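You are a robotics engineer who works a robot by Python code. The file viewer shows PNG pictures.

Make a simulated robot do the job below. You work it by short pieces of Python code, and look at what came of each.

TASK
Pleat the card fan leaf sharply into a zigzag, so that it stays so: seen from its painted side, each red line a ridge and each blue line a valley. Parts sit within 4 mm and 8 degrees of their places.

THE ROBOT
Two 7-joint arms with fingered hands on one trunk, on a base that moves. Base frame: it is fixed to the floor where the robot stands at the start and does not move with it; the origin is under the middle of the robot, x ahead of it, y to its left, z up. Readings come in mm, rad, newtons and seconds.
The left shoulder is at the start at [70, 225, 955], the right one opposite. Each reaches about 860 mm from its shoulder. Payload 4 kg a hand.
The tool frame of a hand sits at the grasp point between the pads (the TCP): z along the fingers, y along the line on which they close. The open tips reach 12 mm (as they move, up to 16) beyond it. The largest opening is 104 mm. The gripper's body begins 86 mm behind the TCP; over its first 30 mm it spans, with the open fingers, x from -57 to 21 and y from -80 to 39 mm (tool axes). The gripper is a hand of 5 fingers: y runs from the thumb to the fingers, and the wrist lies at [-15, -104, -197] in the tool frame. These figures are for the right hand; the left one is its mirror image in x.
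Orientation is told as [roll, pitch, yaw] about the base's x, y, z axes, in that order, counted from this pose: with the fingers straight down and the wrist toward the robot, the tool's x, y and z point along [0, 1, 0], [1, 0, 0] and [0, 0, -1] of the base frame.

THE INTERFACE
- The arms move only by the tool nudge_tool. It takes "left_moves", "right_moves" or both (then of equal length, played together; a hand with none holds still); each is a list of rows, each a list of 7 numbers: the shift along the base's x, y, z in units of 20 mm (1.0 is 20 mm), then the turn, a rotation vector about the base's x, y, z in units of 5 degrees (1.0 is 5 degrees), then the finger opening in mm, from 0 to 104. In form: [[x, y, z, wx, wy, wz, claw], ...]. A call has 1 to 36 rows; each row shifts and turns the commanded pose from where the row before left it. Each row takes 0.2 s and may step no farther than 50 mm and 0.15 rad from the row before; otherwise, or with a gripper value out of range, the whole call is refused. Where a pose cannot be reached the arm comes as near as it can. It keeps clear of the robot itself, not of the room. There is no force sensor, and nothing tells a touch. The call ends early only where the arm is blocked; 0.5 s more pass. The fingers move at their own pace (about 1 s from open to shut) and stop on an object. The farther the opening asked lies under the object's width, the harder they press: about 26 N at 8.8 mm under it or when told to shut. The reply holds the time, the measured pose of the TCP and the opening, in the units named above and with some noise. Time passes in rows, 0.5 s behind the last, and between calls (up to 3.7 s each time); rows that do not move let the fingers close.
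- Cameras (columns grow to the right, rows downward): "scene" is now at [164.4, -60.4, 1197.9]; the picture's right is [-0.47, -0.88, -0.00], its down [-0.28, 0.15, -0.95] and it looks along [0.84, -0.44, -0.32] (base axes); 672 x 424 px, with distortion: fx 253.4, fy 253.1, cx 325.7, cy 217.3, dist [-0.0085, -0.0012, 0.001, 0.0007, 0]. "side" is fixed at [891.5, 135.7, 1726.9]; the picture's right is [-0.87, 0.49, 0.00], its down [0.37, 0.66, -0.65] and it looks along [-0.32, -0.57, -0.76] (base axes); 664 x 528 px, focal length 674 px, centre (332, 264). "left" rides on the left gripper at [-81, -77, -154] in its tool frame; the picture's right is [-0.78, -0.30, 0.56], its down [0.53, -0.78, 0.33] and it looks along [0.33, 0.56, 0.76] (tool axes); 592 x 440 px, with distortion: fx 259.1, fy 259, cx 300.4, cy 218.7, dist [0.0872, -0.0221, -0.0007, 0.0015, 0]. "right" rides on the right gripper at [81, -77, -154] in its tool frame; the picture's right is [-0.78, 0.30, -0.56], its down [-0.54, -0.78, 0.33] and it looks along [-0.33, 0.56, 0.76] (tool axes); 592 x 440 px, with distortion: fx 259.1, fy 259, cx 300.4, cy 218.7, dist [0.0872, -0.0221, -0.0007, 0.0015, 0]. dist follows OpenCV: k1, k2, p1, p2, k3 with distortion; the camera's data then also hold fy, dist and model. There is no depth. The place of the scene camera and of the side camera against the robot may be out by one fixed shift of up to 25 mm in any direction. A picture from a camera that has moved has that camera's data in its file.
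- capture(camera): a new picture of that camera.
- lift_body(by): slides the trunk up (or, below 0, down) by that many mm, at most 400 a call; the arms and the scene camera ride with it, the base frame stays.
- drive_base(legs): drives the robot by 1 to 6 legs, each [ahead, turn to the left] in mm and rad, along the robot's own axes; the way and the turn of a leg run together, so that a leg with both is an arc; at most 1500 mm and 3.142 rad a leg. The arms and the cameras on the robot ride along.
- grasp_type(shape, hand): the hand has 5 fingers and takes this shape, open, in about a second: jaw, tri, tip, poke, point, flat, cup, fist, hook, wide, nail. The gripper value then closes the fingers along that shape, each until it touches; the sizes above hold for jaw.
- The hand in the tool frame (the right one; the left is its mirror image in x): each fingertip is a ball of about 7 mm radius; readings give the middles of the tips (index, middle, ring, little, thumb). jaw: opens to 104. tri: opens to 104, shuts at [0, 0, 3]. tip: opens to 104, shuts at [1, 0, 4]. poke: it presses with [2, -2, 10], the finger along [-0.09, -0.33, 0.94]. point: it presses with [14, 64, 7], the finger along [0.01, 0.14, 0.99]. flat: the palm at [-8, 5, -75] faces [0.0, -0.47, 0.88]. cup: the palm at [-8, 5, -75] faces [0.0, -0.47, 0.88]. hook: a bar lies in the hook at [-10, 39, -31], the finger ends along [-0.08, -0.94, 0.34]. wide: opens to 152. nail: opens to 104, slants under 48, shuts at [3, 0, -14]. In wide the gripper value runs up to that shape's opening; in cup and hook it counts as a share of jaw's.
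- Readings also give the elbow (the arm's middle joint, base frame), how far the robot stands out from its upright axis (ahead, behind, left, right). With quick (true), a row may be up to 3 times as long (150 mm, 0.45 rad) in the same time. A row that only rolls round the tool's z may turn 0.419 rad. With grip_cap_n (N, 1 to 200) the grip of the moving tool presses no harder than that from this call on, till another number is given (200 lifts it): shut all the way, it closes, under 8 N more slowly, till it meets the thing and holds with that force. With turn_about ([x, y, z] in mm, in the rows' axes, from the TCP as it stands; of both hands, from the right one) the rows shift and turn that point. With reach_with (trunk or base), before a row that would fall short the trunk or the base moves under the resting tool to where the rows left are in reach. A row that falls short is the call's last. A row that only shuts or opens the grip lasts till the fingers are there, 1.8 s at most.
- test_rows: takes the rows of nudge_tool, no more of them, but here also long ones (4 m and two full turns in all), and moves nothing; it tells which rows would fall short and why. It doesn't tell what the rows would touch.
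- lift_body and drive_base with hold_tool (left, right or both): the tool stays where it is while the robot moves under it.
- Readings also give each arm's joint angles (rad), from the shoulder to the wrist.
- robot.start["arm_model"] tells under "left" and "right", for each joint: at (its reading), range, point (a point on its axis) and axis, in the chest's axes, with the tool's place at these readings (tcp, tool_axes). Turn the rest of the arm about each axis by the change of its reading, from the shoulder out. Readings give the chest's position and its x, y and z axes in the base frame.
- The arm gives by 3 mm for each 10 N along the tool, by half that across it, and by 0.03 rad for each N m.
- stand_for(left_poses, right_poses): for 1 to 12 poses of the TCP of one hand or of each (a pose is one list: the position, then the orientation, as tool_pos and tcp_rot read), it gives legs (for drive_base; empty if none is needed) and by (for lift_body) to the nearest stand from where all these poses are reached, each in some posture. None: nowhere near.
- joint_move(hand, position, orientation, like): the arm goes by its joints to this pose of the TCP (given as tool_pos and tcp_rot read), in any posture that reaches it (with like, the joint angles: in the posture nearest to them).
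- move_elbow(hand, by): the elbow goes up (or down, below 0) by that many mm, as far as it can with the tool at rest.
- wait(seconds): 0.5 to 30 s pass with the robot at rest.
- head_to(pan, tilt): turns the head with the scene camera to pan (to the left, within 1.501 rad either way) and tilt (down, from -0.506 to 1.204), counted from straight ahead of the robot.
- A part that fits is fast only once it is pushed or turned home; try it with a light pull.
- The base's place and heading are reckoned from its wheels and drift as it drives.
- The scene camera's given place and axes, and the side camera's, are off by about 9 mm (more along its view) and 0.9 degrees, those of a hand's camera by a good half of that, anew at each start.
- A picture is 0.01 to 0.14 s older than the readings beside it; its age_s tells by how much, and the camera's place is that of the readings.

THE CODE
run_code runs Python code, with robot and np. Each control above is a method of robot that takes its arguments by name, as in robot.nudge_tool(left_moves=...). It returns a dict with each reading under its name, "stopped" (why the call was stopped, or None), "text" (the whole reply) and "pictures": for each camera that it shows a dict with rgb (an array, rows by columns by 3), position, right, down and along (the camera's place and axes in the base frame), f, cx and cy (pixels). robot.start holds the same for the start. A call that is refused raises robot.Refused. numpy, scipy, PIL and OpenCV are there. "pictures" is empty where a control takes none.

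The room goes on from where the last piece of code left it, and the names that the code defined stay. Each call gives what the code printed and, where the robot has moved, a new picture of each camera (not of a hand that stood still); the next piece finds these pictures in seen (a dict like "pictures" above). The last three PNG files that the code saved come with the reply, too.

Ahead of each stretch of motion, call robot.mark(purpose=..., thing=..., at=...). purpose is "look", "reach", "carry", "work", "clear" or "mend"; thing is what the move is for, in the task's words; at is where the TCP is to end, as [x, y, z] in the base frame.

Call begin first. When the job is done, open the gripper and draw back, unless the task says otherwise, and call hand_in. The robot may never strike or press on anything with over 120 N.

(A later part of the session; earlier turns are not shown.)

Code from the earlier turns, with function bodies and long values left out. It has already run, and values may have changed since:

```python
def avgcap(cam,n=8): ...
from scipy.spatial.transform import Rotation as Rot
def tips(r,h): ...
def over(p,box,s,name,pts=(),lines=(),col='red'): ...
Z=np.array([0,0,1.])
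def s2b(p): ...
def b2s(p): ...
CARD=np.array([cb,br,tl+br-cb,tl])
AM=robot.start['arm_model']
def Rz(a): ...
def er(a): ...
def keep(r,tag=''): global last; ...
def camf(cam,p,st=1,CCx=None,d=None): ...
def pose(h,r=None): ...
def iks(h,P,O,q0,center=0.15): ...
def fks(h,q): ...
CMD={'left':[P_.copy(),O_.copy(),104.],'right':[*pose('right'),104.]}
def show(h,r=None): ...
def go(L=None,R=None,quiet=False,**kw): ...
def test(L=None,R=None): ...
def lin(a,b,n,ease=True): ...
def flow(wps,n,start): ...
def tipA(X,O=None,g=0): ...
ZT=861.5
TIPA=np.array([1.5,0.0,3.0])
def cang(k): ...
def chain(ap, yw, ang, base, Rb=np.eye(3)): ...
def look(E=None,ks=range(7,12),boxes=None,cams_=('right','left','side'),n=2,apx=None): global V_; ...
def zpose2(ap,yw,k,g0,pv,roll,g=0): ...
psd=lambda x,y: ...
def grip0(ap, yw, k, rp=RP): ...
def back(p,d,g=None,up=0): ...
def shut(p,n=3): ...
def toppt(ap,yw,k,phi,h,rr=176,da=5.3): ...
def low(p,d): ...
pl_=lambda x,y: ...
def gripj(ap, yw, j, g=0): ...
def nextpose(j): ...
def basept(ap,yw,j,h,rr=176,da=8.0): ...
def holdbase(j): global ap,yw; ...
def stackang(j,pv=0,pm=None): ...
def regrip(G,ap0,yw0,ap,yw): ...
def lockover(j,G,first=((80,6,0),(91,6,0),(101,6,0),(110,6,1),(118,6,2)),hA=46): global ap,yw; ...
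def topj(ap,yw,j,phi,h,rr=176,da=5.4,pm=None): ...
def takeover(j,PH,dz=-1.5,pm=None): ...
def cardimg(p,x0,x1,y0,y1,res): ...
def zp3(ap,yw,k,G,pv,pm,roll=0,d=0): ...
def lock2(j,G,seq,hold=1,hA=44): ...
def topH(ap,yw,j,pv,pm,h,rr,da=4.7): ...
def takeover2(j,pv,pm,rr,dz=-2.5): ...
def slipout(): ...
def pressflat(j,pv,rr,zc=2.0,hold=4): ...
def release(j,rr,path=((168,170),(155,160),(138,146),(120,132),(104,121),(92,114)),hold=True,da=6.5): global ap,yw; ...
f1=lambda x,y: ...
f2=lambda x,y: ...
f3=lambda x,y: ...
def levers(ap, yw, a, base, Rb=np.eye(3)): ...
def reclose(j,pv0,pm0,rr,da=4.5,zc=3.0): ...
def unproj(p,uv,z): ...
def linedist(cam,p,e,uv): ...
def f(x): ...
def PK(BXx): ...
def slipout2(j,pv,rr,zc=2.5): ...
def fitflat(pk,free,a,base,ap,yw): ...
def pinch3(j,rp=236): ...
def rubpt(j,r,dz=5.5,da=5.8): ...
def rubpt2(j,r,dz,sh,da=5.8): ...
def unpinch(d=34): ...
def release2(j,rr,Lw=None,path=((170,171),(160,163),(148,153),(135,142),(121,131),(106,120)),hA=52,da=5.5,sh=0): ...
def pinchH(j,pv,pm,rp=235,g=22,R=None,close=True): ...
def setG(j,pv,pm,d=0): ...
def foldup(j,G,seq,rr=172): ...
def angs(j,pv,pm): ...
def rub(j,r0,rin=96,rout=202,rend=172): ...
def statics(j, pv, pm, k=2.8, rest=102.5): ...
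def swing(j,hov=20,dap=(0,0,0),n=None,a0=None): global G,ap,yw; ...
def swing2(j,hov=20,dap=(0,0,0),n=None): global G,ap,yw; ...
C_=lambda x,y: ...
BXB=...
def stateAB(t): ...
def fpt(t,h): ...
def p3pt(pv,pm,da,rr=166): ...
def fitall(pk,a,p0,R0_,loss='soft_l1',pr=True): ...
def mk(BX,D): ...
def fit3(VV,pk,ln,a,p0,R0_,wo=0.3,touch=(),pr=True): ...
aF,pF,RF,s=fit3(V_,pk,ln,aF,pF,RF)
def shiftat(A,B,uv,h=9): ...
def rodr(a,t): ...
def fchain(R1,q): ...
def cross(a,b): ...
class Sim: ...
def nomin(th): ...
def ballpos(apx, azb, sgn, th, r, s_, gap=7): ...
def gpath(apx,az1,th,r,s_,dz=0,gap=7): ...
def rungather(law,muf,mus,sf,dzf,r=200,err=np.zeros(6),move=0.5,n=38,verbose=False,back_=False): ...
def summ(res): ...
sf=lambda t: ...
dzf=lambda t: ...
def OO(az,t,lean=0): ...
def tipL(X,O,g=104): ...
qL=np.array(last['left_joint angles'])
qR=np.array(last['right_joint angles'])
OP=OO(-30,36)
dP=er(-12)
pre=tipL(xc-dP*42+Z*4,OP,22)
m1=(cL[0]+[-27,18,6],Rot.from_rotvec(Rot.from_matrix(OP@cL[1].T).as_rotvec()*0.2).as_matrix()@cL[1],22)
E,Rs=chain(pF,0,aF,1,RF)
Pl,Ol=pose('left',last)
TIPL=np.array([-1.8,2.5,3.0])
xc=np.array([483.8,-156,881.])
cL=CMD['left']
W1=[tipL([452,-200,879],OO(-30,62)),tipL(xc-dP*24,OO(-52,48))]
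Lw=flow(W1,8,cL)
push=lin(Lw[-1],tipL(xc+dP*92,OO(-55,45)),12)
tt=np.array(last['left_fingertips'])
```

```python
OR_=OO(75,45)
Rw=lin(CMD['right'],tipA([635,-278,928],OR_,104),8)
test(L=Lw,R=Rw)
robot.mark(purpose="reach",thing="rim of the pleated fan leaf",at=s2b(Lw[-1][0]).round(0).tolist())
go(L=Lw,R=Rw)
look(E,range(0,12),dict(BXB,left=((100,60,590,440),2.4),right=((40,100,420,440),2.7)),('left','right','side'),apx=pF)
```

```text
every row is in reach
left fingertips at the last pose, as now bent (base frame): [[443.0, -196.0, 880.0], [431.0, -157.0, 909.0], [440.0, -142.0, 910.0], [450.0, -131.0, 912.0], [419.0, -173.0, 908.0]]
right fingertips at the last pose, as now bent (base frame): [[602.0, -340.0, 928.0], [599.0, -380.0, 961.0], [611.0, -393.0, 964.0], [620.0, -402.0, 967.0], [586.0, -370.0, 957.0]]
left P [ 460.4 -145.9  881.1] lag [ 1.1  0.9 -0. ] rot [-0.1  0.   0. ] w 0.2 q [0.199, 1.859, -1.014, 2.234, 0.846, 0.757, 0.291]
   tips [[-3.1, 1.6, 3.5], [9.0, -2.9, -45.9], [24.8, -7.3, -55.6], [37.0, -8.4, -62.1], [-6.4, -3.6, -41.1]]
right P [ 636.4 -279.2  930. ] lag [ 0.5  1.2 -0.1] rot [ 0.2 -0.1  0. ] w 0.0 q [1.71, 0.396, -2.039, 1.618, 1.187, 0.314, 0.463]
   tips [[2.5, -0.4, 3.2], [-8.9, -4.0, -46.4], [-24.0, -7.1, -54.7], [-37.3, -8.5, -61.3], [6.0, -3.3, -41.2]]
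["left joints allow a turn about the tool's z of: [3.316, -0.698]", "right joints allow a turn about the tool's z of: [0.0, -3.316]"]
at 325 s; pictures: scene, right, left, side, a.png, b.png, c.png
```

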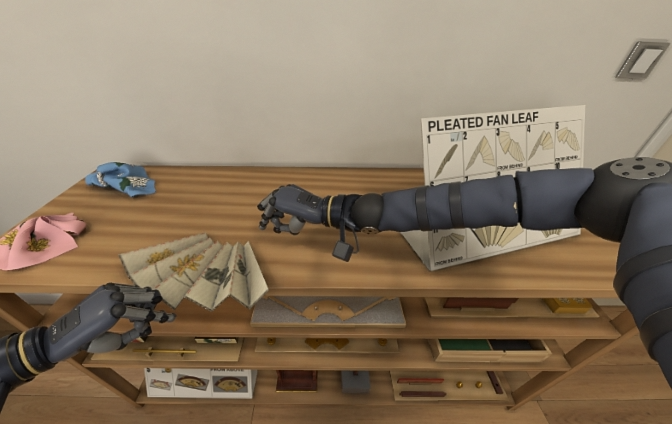

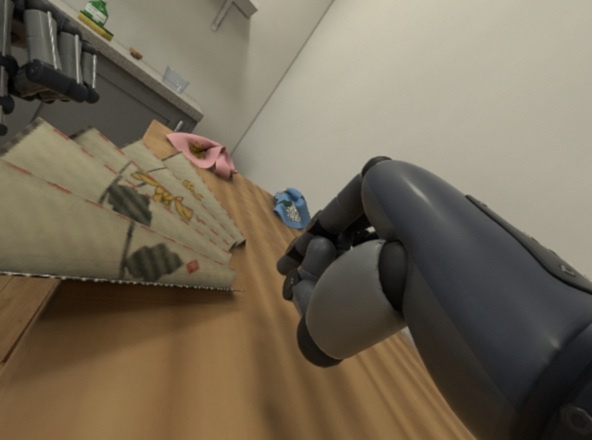

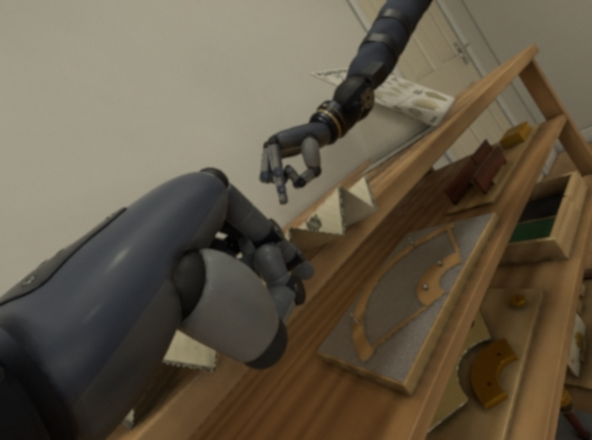

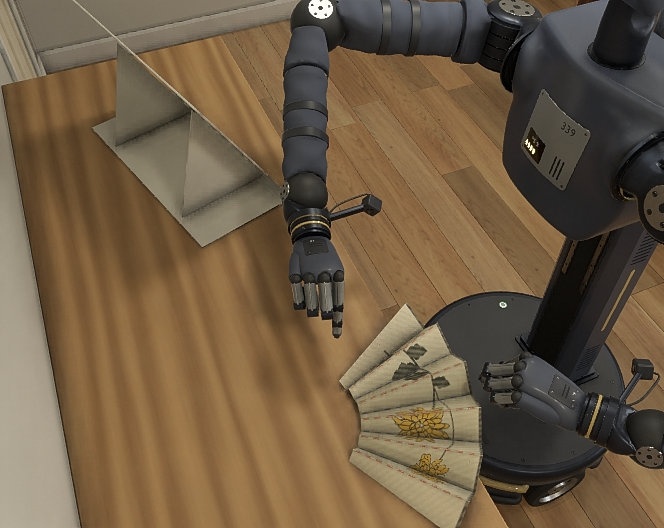

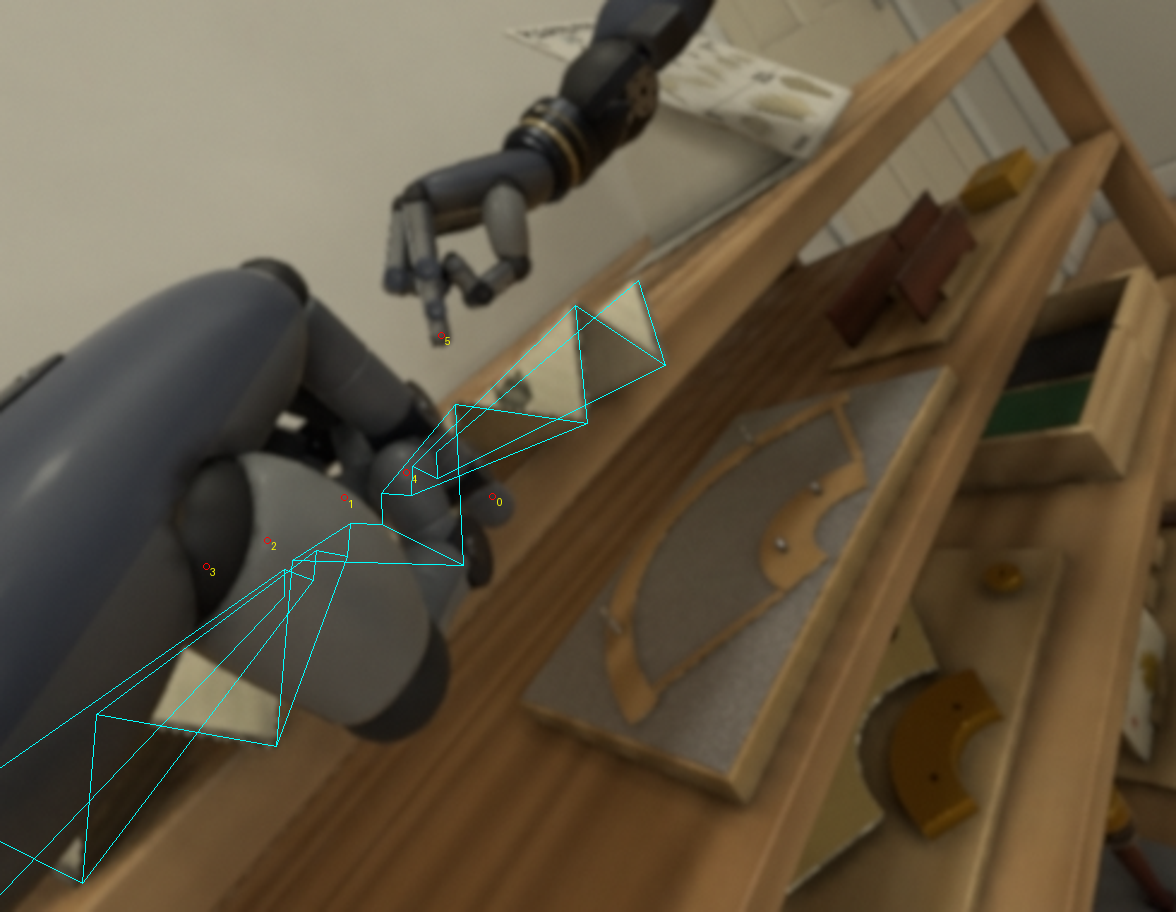

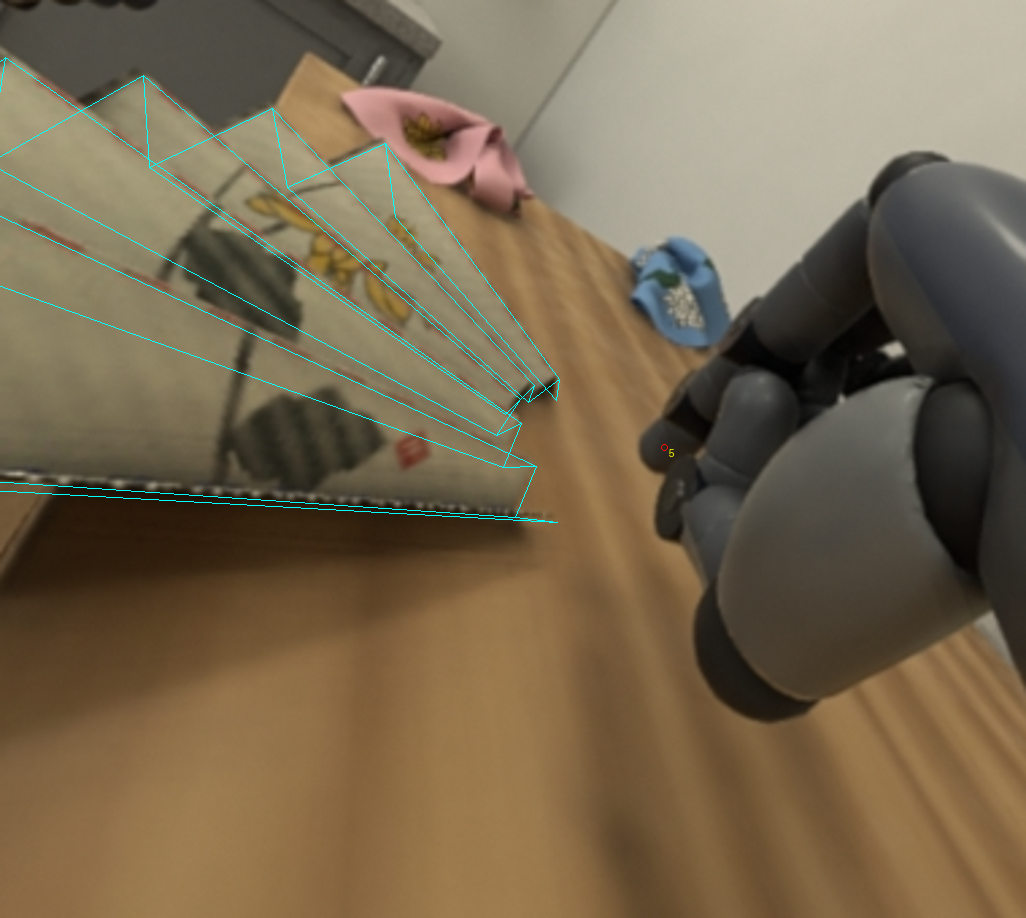

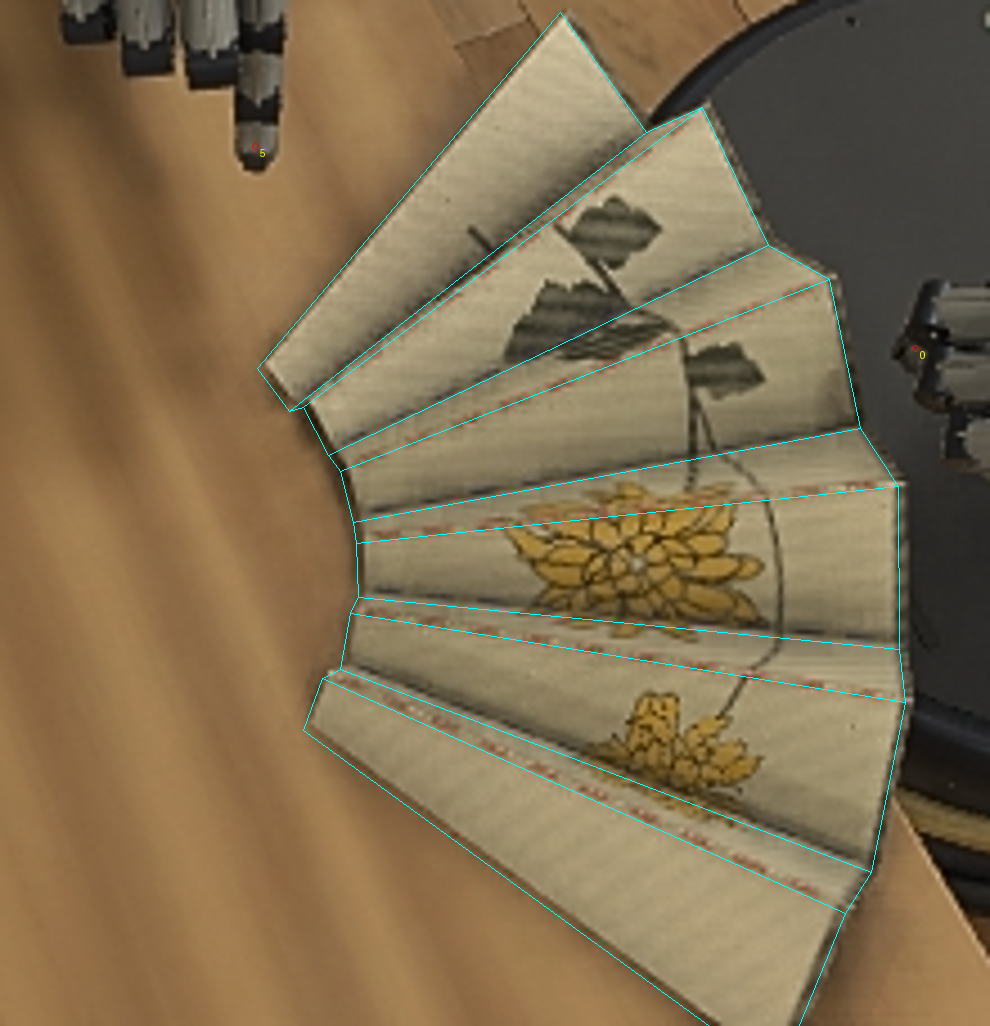

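```python
TIPL=np.array([-3.0,1.6,3.5])
push=lin(CMD['left'],tipL(xc+dP*92+[0,-1,0],OO(-55,45)),13)
robot.mark(purpose="carry",thing="pleated fan leaf, onto the shelf",at=s2b(push[-1][0]).round(0).tolist())
go(L=push)
p1=pF+dP*99;BXD={'side':((250,270,450,528),4.5),'scene':((120,200,300,310),7),'right':((20,100,400,440),3),'left':((100,60,590,440),2.4)}
V_={c_:camf(c_,avgcap(c_,4)) for c_ in ['right','left','side','scene']}
TT=np.vstack([tips(last,'left')[:1],tips(last,'right')[:1]])
for c_,nm in zip(('side','scene','right'),'abc'): over(V_[c_],*BXD[c_],nm+'.png',TT,())
print(b2s(np.array(last['right_elbow'])).round(0),b2s(np.array(last['left_elbow'])).round(0),CARD)
```

```text
left P [ 576.1 -170.6  880.5] lag [ 1.9  0.9 -1.8] rot [-0.1 -0.5  0. ] w 0.2 q [0.342, 1.419, -0.696, 1.972, -0.033, 0.447, 1.236]
   tips [[-3.1, 1.6, 3.5], [9.0, -2.9, -45.9], [24.8, -7.3, -55.6], [37.0, -8.4, -62.1], [-6.4, -3.6, -41.1]]
["left joints allow a turn about the tool's z of: [4.887, -3.142]"]
[ 464. -742. 1115.] [ 198.  143. 1031.] [[  519.88768411  -667.69511155   860.85311043]
 [  599.28628009 -1106.18883451   860.85311043]
 [  741.90211728 -1080.36521003  1127.4382781 ]
 [  662.5035213   -641.87148707  1127.4382781 ]]
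at 327 s; pictures: scene, left, side, a.png, b.png, c.png
```

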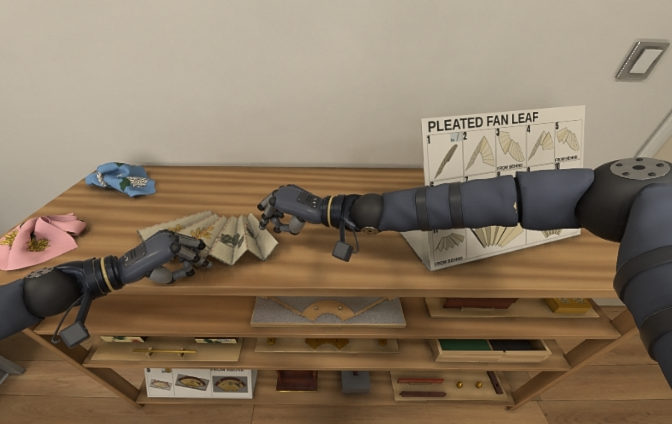

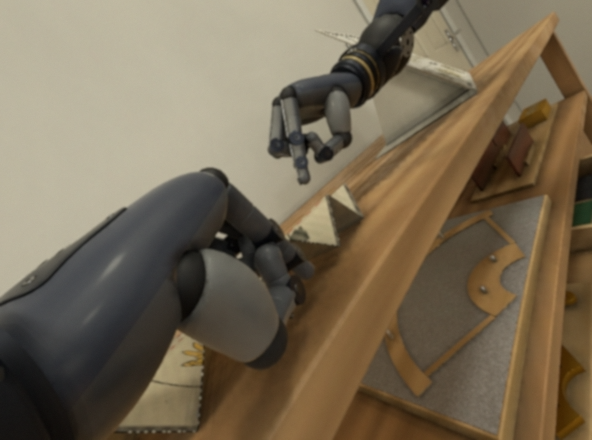

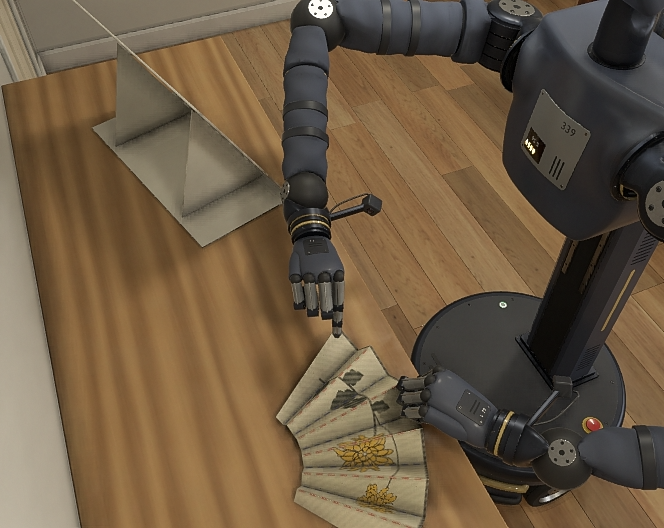

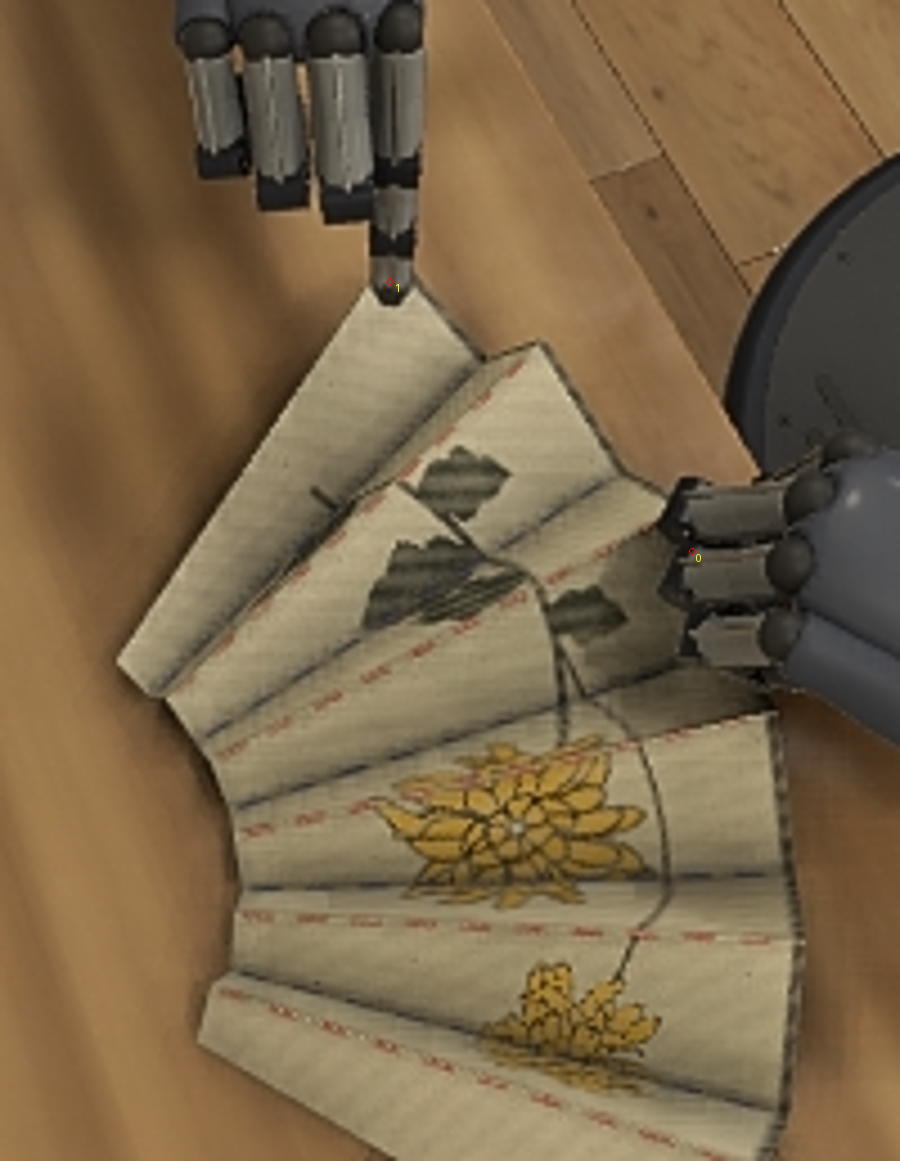

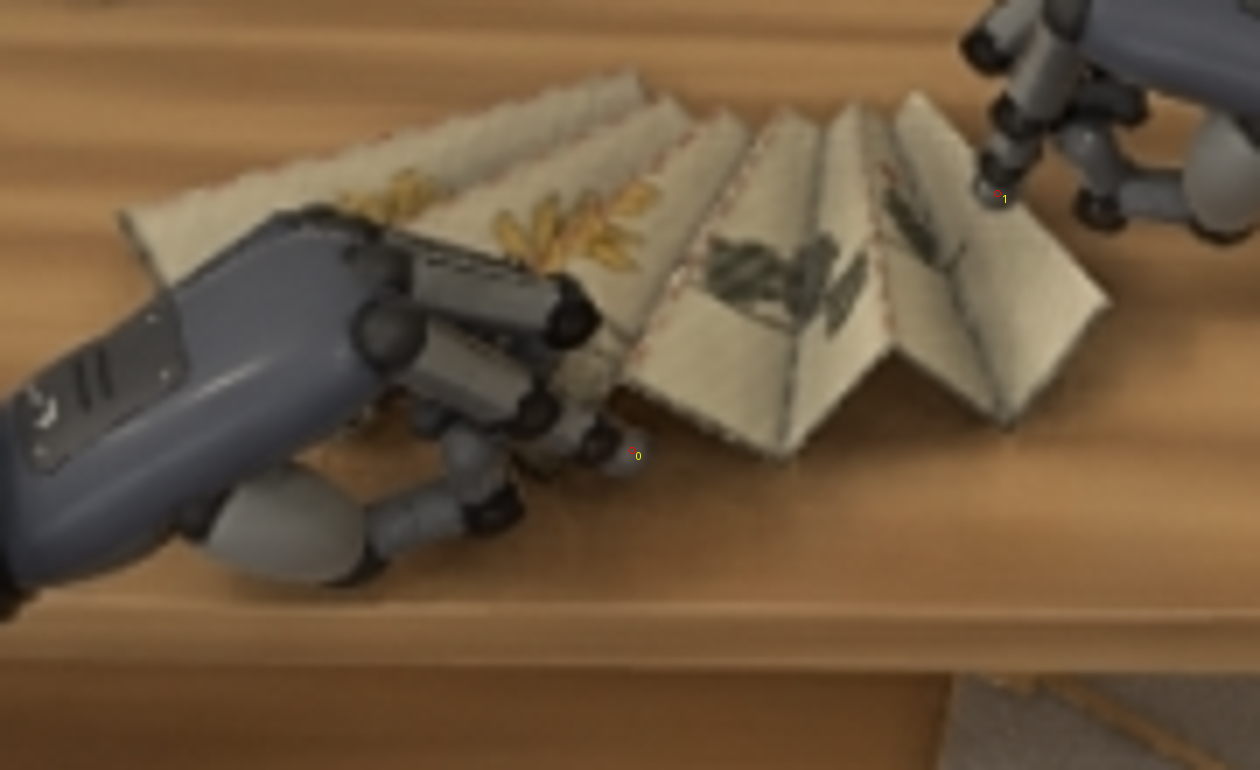

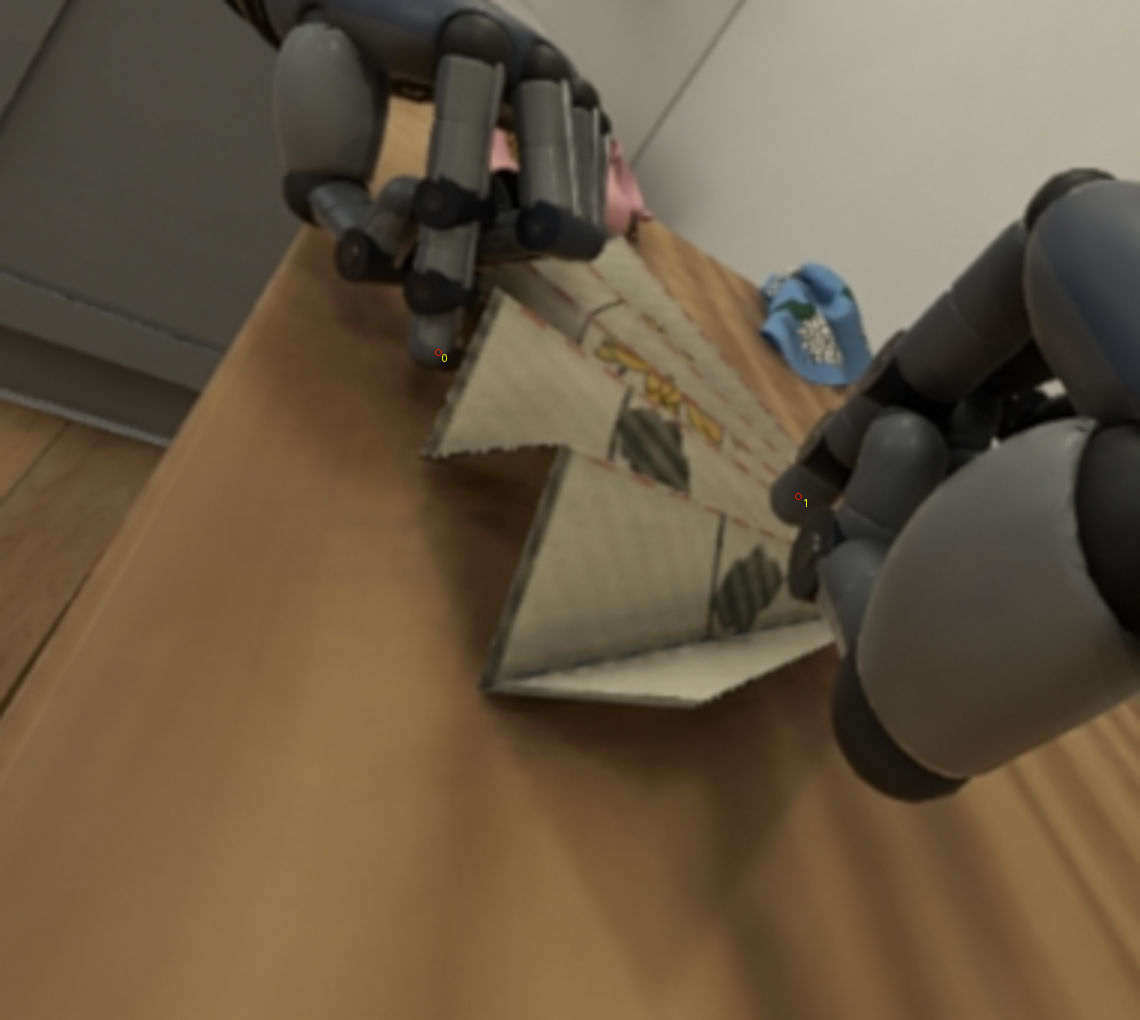

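```python
D2={'side':[(0,85,(116,662)),(2,85,(163,699)),(2,250,(541,341)),(1,250,(486,358)),(3,250,(623,468)),(3,85,(198,741)),(4,85,(211,762)),(5,85,(232,810)),(6,85,(234,835)),(6,250,(778,713)),(7,85,(240,887)),(7,250,(795,872)),(8,85,(237,917)),(8,250,(805,941)),(9,85,(231,972)),(9,250,(790,1112)),(10,85,(213,987)),(11,85,(197,1042)),(11,0,(392,1158)),(10,0,(715,1158))],
'scene':[(0,250,(1111,300)),(1,250,(1008,434)),(2,250,(893,349)),(3,250,(784,464)),(4,250,(617,381)),(10,250,(118,214)),(0,85,(919,90)),(2,85,(857,103)),(4,85,(784,108)),(6,85,(727,110)),(8,85,(669,96)),(10,85,(634,70))],
'right':[(0,250,(696,708)),(1,250,(481,689)),(2,250,(562,446)),(3,250,(420,457)),(4,250,(496,288)),(2,0,(745,520)),(1,0,(715,638)),(0,0,(830,645))]}
pk,ln=mk(BXD,D2)
aG,pG,RG_,s=fit3(V_,pk,ln,aF,p1,Rz(8)@RF,touch=[(1,250),(11,250),(1,85),(11,85)]);print(s.fun.round(1))
E,Rs=chain(pG,0,aG,1,RG_);print(np.c_[(pG+250*E).round(1),(pG+85*E).round(1),np.degrees(np.arctan2(E[:,1],E[:,0])).round(1)%360])
look(E,range(0,12),BXD,('left','right','side'),apx=pG)
```

```text
ang [ 102.  -101.7   88.6  -95.4   94.3  -92.2   97.7  -92.    98.5  -97.9] 
 sd [0.6 0.6 1.1 2.8 2.2 2.8 2.1 2.2 1.9 2.1] apex [ 824.6 -167.3  860.6] rms 0.39 {'right': array([-0.9, -0.4]), 'scene': array([0.3, 0.4]), 'side': array([ 0.7, -0.7])}
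[-0.4 -0.2  0.6 -0.1  0.5 -1.   0.2 -0.2  0.5 -0.1 -0.3  0.8 -0.1 -0.
 -0.6  0.5 -0.   0.3 -0.1 -0.5  0.4  0.9  0.   0.1 -0.6 -0.8  0.2 -0.4
 -0.1 -0.1 -0.1  0.8 -0.3  0.1  0.   0.3  0.2  0.7  0.3  0.2  0.1  0.
 -0.1  0.4  0.6  0.1 -0.2  0.7 -0.2  0.  -0.2 -0.6 -0.  -0.3 -0.8 -0.5
  0.2 -0.3 -0.  -0.3  0.3  0.  -0.7  0.1  0.  -0.8  0.4 -0.1 -0.1  0.1
 -0.   0.2  0.2  0.7 -0.2 -0.5 -0.1 -0.3 -0.2 -0.3 -0.1  0.1  0.1  0.2
 -0.2]
[[ 621.6 -309.1  895.1  755.5 -215.5  872.3  214.9]
 [ 600.  -277.1  859.9  748.2 -204.6  860.4  206.1]
 [ 593.2 -251.   904.7  745.9 -195.7  875.6  199.9]
 [ 579.4 -215.4  869.   741.2 -183.6  863.4  191.1]
 [ 578.9 -178.   905.5  741.  -170.9  875.9  182.5]
 [ 575.5 -145.7  864.6  739.9 -159.9  861.9  175. ]
 [ 584.9 -107.9  899.4  743.1 -147.1  873.8  166.1]
 [ 591.9  -75.7  858.8  745.5 -136.2  860.   158.5]
 [ 609.9  -44.2  896.5  751.6 -125.4  872.8  150.2]
 [ 627.8  -13.1  858.5  757.7 -114.8  859.9  141.9]
 [ 651.7    9.1  899.4  765.8 -107.3  873.8  134.4]
 [ 676.8   34.4  861.2  774.3  -98.7  860.8  126.2]]
at 327 s; pictures: a.png, b.png, c.png
```

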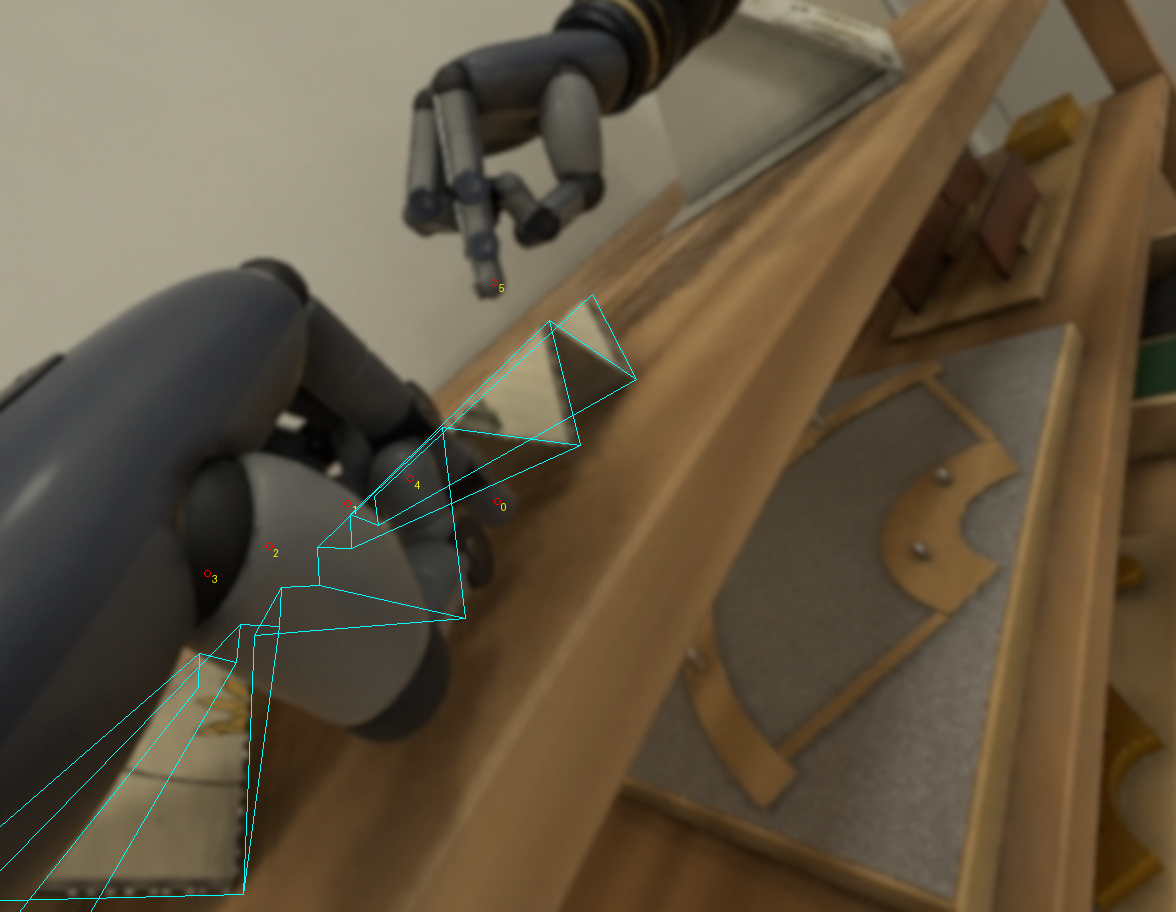

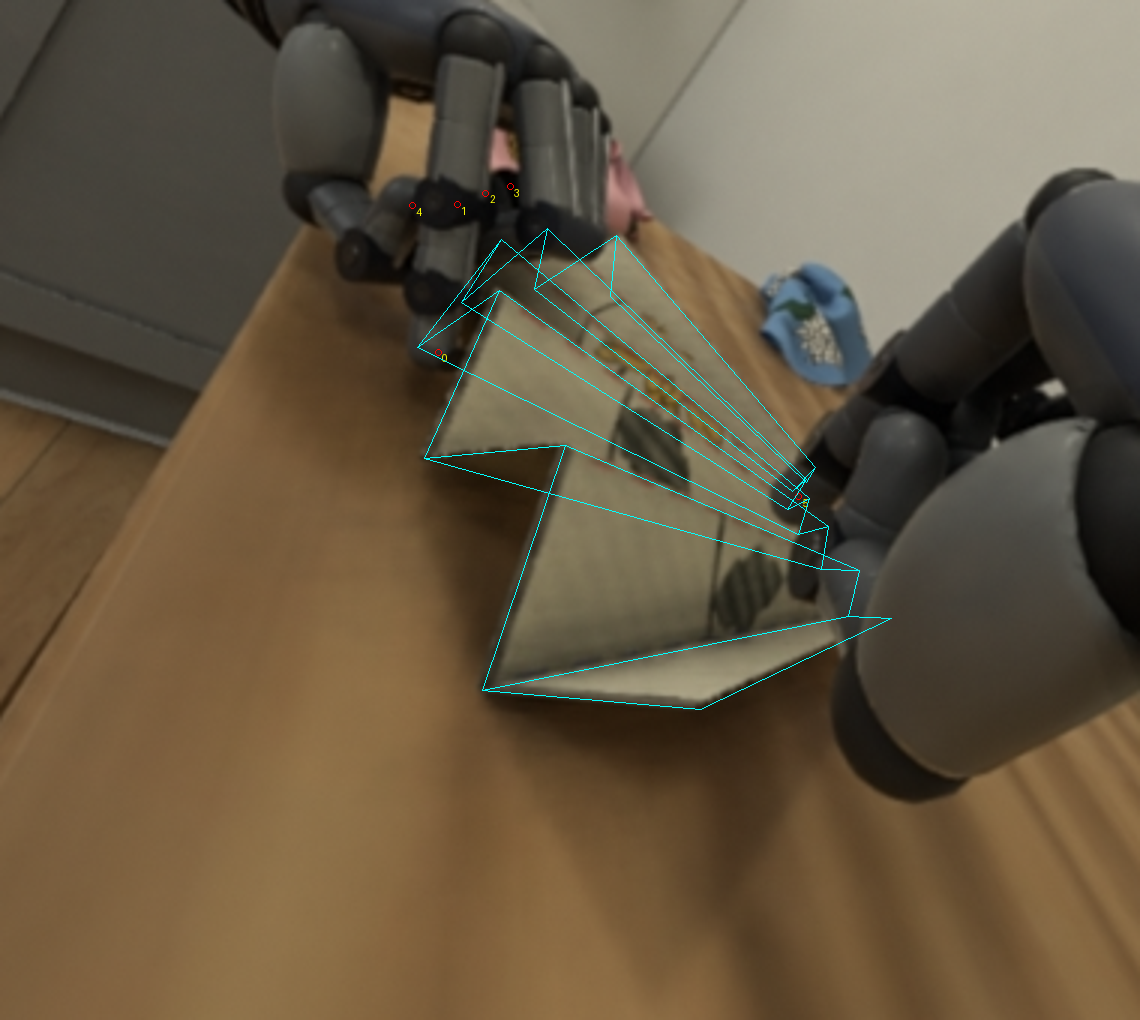

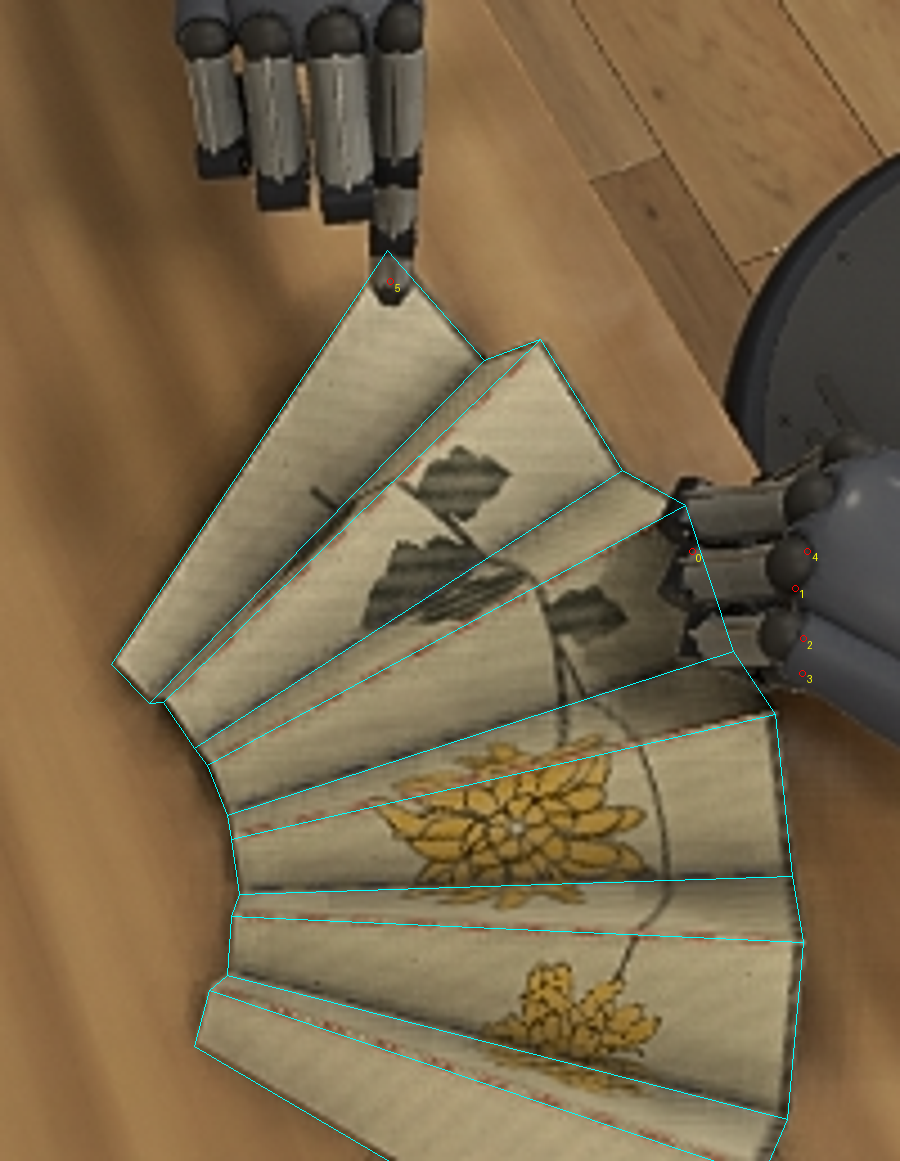

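```python
apx=np.r_[pG[:2],ZT];AZ1,AZL=206.1,126.2;TH0=48.7
def plan(th,s0=.72,ds=.06,dzm=5.,gap=7,r=210,apx_=None,mid=None):
    A=apx if apx_ is None else apx_;mid=(AZ1+AZL)/2 if mid is None else mid
    pt,_=nomin(th);s_=s0+ds*(th-TH0)/38;dz=dzm*np.clip((th-TH0+.5)/5,0,1);thR=th+8.5*np.clip(1-(th-TH0)/9,0,1)
    return ballpos(A,mid+5*pt,-1,thR,r,s_-.02*np.clip(1-(th-TH0)/9,0,1),gap)-Z*dz,ballpos(A,mid-5*pt,1,th,r,s_,gap)-Z*dz
def run2(law,muf,mus,err=np.zeros(6),verbose=False,n=40,the=87,**kw):
    S=Sim(pG+[0,0,2],RG_,np.abs(aG[1:]),law,muf,mus,rest=[102,103,86,99,91,94,97,94,99,99])
    for _ in range(4): S.step([])
    out=[];P_=[(TH0,g) for g in(15,12,10,8.5)]+[(t,7) for t in np.linspace(TH0,the,n)]
    for i,(th,g) in enumerate(P_):
        xr_,xl_=plan(th,gap=g,**kw);S.step([(1,1,xr_+err[:3]),(10,1,xl_+err[3:])],it=2)
        hv=(S.p[2]+250*S.E[1::2,2]-ZT);out.append((th,S.q.copy(),hv,S.ct,S.ff))
        if verbose and (i%4==0 or i==len(P_)-1): print(round(th),np.degrees(S.q).round(0).astype(int),hv.round(0).astype(int),np.round(S.ct,2).ravel(),np.round(S.ff[0]).astype(int),np.round(S.ff[1]).astype(int),S.p.round(0))
        if max(abs(c_[1]-.5) for c_ in S.ct)>.5 and S.lf.max()>.5: return 'SLIP at %d'%th,out,S
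    return 'ok',out,S
print(summ(run2('B',1,.5,verbose=True)))
for e in([0,0,3,0,0,3],[0,0,-3,0,0,-3],[0,-4,0,0,4,0],[0,4,0,0,-4,0],[0,-4,2,3,4,2],[0,3,2,-3,-3,2],[8,0,0,-8,0,0]):
    print(e,summ(run2('B',1,.5,err=np.array(e,float))))
    print(e,summ(run2('A',.8,.7,err=np.array(e,float))))
for th in(TH0,57,72,86,87): print(th,[x_.round(1) for x_ in plan(th)],np.linalg.norm(np.subtract(*plan(th))).round(1))
```

```text
49 [102 101  89  96  95  92  98  93  98  99] [0 9 5 0 0 0] [209.98   0.7  209.98   0.29] [0 0 0] [0 0 0] [ 825. -167.  861.]
49 [102 100  90  96  95  93  98  94  98  99] [0 7 4 0 0 0] [209.92   0.69 209.92   0.3 ] [ 0  2 -2] [-3 -2 -5] [ 825. -167.  861.]
53 [102  96 102 106 105 103 107 110 105  94] [-1  0  0  0 -1 -1] [209.46   0.67 209.6    0.31] [  2  37 -35] [-30 -52 -79] [ 825. -167.  861.]
57 [102 100 110 115 113 113 115 118 114 101] [-1 -1  0  0 -2 -1] [209.19   0.68 209.43   0.31] [  2  66 -59] [ -45  -80 -108] [ 824. -167.  861.]
60 [102 107 118 122 120 120 122 125 124 111] [-1 -1  1  0 -2 -1] [208.96   0.68 209.26   0.3 ] [  6  82 -69] [ -54 -103 -138] [ 824. -167.  861.]
64 [102 113 125 127 124 128 126 128 137 128] [-1 -1  1  0 -4 -1] [208.73   0.69 209.11   0.29] [  5  91 -73] [ -89 -118 -220] [ 824. -168.  862.]
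68 [102 119 132 132 126 136 130 127 154 146] [-1 -1  2 -1 -6 -1] [208.49   0.7  208.98   0.29] [ -9  95 -72] [ -90  -95 -297] [ 824. -168.  862.]
72 [102 126 139 137 132 143 135 127 171 162] [-1 -2  2 -1 -6  0] [208.26   0.7  208.8    0.3 ] [-24 108 -88] [ -64  -29 -234] [ 824. -168.  862.]
76 [102 143 152 139 132 145 148 133 173 172] [-1 -4 -1 -4 -2  1] [208.07   0.71 208.65   0.3 ] [ -57  138 -188] [ -54 -157 -227] [ 823. -168.  862.]
80 [101 160 170 139 130 145 165 153 173 172] [ 0 -5 -1 -5 -2  0] [207.95   0.7  208.49   0.3 ] [ -85   90 -210] [ -66 -140 -316] [ 823. -168.  862.]
84 [101 172 173 141 154 145 172 171 173 172] [ 1 -2 -6 -4 -2  1] [207.88   0.7  208.25   0.31] [-109  157 -187] [ -49 -112 -301] [ 823. -168.  862.]
87 [102 172 174 155 173 152 174 173 174 173] [ 1 -1 -6 -2  0  2] [207.8    0.7  208.16   0.32] [-127  240 -124] [   2 -271 -244] [ 823. -169.  862.]
ok hmax 8 buckle None end [102 172 174 155 173 152 174 173 174 173] qmin [95 94] ct [0.7  0.32] F 298
[0, 0, 3, 0, 0, 3] ok hmax 8 buckle None end [102 172 173 149 173 146 174 172 174 172] qmin [96 96] ct [0.77 0.25] F 282
[0, 0, 3, 0, 0, 3] ok hmax 9 buckle None end [100 172 174 172 174 161 174 172 174 172] qmin [97 95] ct [0.71 0.29] F 115
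[0, 0, -3, 0, 0, -3] ok hmax 8 buckle None end [102 173 173 158 173 157 174 173 174 173] qmin [92 92] ct [0.64 0.38] F 326
[0, 0, -3, 0, 0, -3] ok hmax 29 buckle None end [100 173 174 172 173 172 173 171 174 173] qmin [94 88] ct [0.61 0.39] F 135
[0, -4, 0, 0, 4, 0] ok hmax 8 buckle None end [102 172 173 150 171 148 173 173 173 172] qmin [98 97] ct [0.68 0.34] F 203
[0, -4, 0, 0, 4, 0] ok hmax 9 buckle None end [100 173 173 172 173 142 173 173 173 173] qmin [98 94] ct [0.61 0.39] F 105
[0, 4, 0, 0, -4, 0] ok hmax 8 buckle None end [102 173 174 158 174 159 175 172 175 173] qmin [89 89] ct [0.72 0.26] F 411
[0, 4, 0, 0, -4, 0] ok hmax 30 buckle 66 end [100 173 175 173 175 172 175 173 176 173] qmin [91 87] ct [0.67 0.32] F 191
[0, -4, 2, 3, 4, 2] ok hmax 8 buckle None end [102 172 173 148 168 145 173 172 173 172] qmin [98 98] ct [0.72 0.3 ] F 205
[0, -4, 2, 3, 4, 2] ok hmax 9 buckle None end [100 173 174 172 174 119 174 172 174 172] qmin [99 97] ct [0.64 0.36] F 132
[0, 3, 2, -3, -3, 2] ok hmax 8 buckle None end [102 172 174 156 174 165 174 157 175 172] qmin [93 89] ct [0.77 0.21] F 392
[0, 3, 2, -3, -3, 2] ok hmax 28 buckle None end [100 173 175 173 175 172 175 172 175 173] qmin [94 88] ct [0.71 0.29] F 167
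[8, 0, 0, -8, 0, 0] ok hmax 138 buckle 67 end [101  14  98 114  21 172  27  85 116  -2] qmin [14 -2] ct [0.74 0.23] F 115
[8, 0, 0, -8, 0, 0] SLIP at 79 hmax 79 buckle 65 end [100  89 172  98  36 173  39  79 172  62] qmin [89 62] ct [ 0.76 -0.04] F 39
48.7 [array([ 633.2, -249. ,  890.6]), array([689.3,  -9. , 889.3])] 246.5
57 [array([ 624.8, -224.8,  887.3]), array([674.2, -23.8, 887.2])] 207.0
72 [array([ 617.7, -181.6,  890.2]), array([648. , -58.5, 890.2])] 126.8
86 [array([ 619.5, -137.3,  891. ]), array([629. , -98.5, 891. ])] 39.9
87 [array([ 620. , -134.1,  891. ]), array([ 628. , -101.6,  891. ])] 33.4
at 327 s; pictures: none, as the robot has not moved
```

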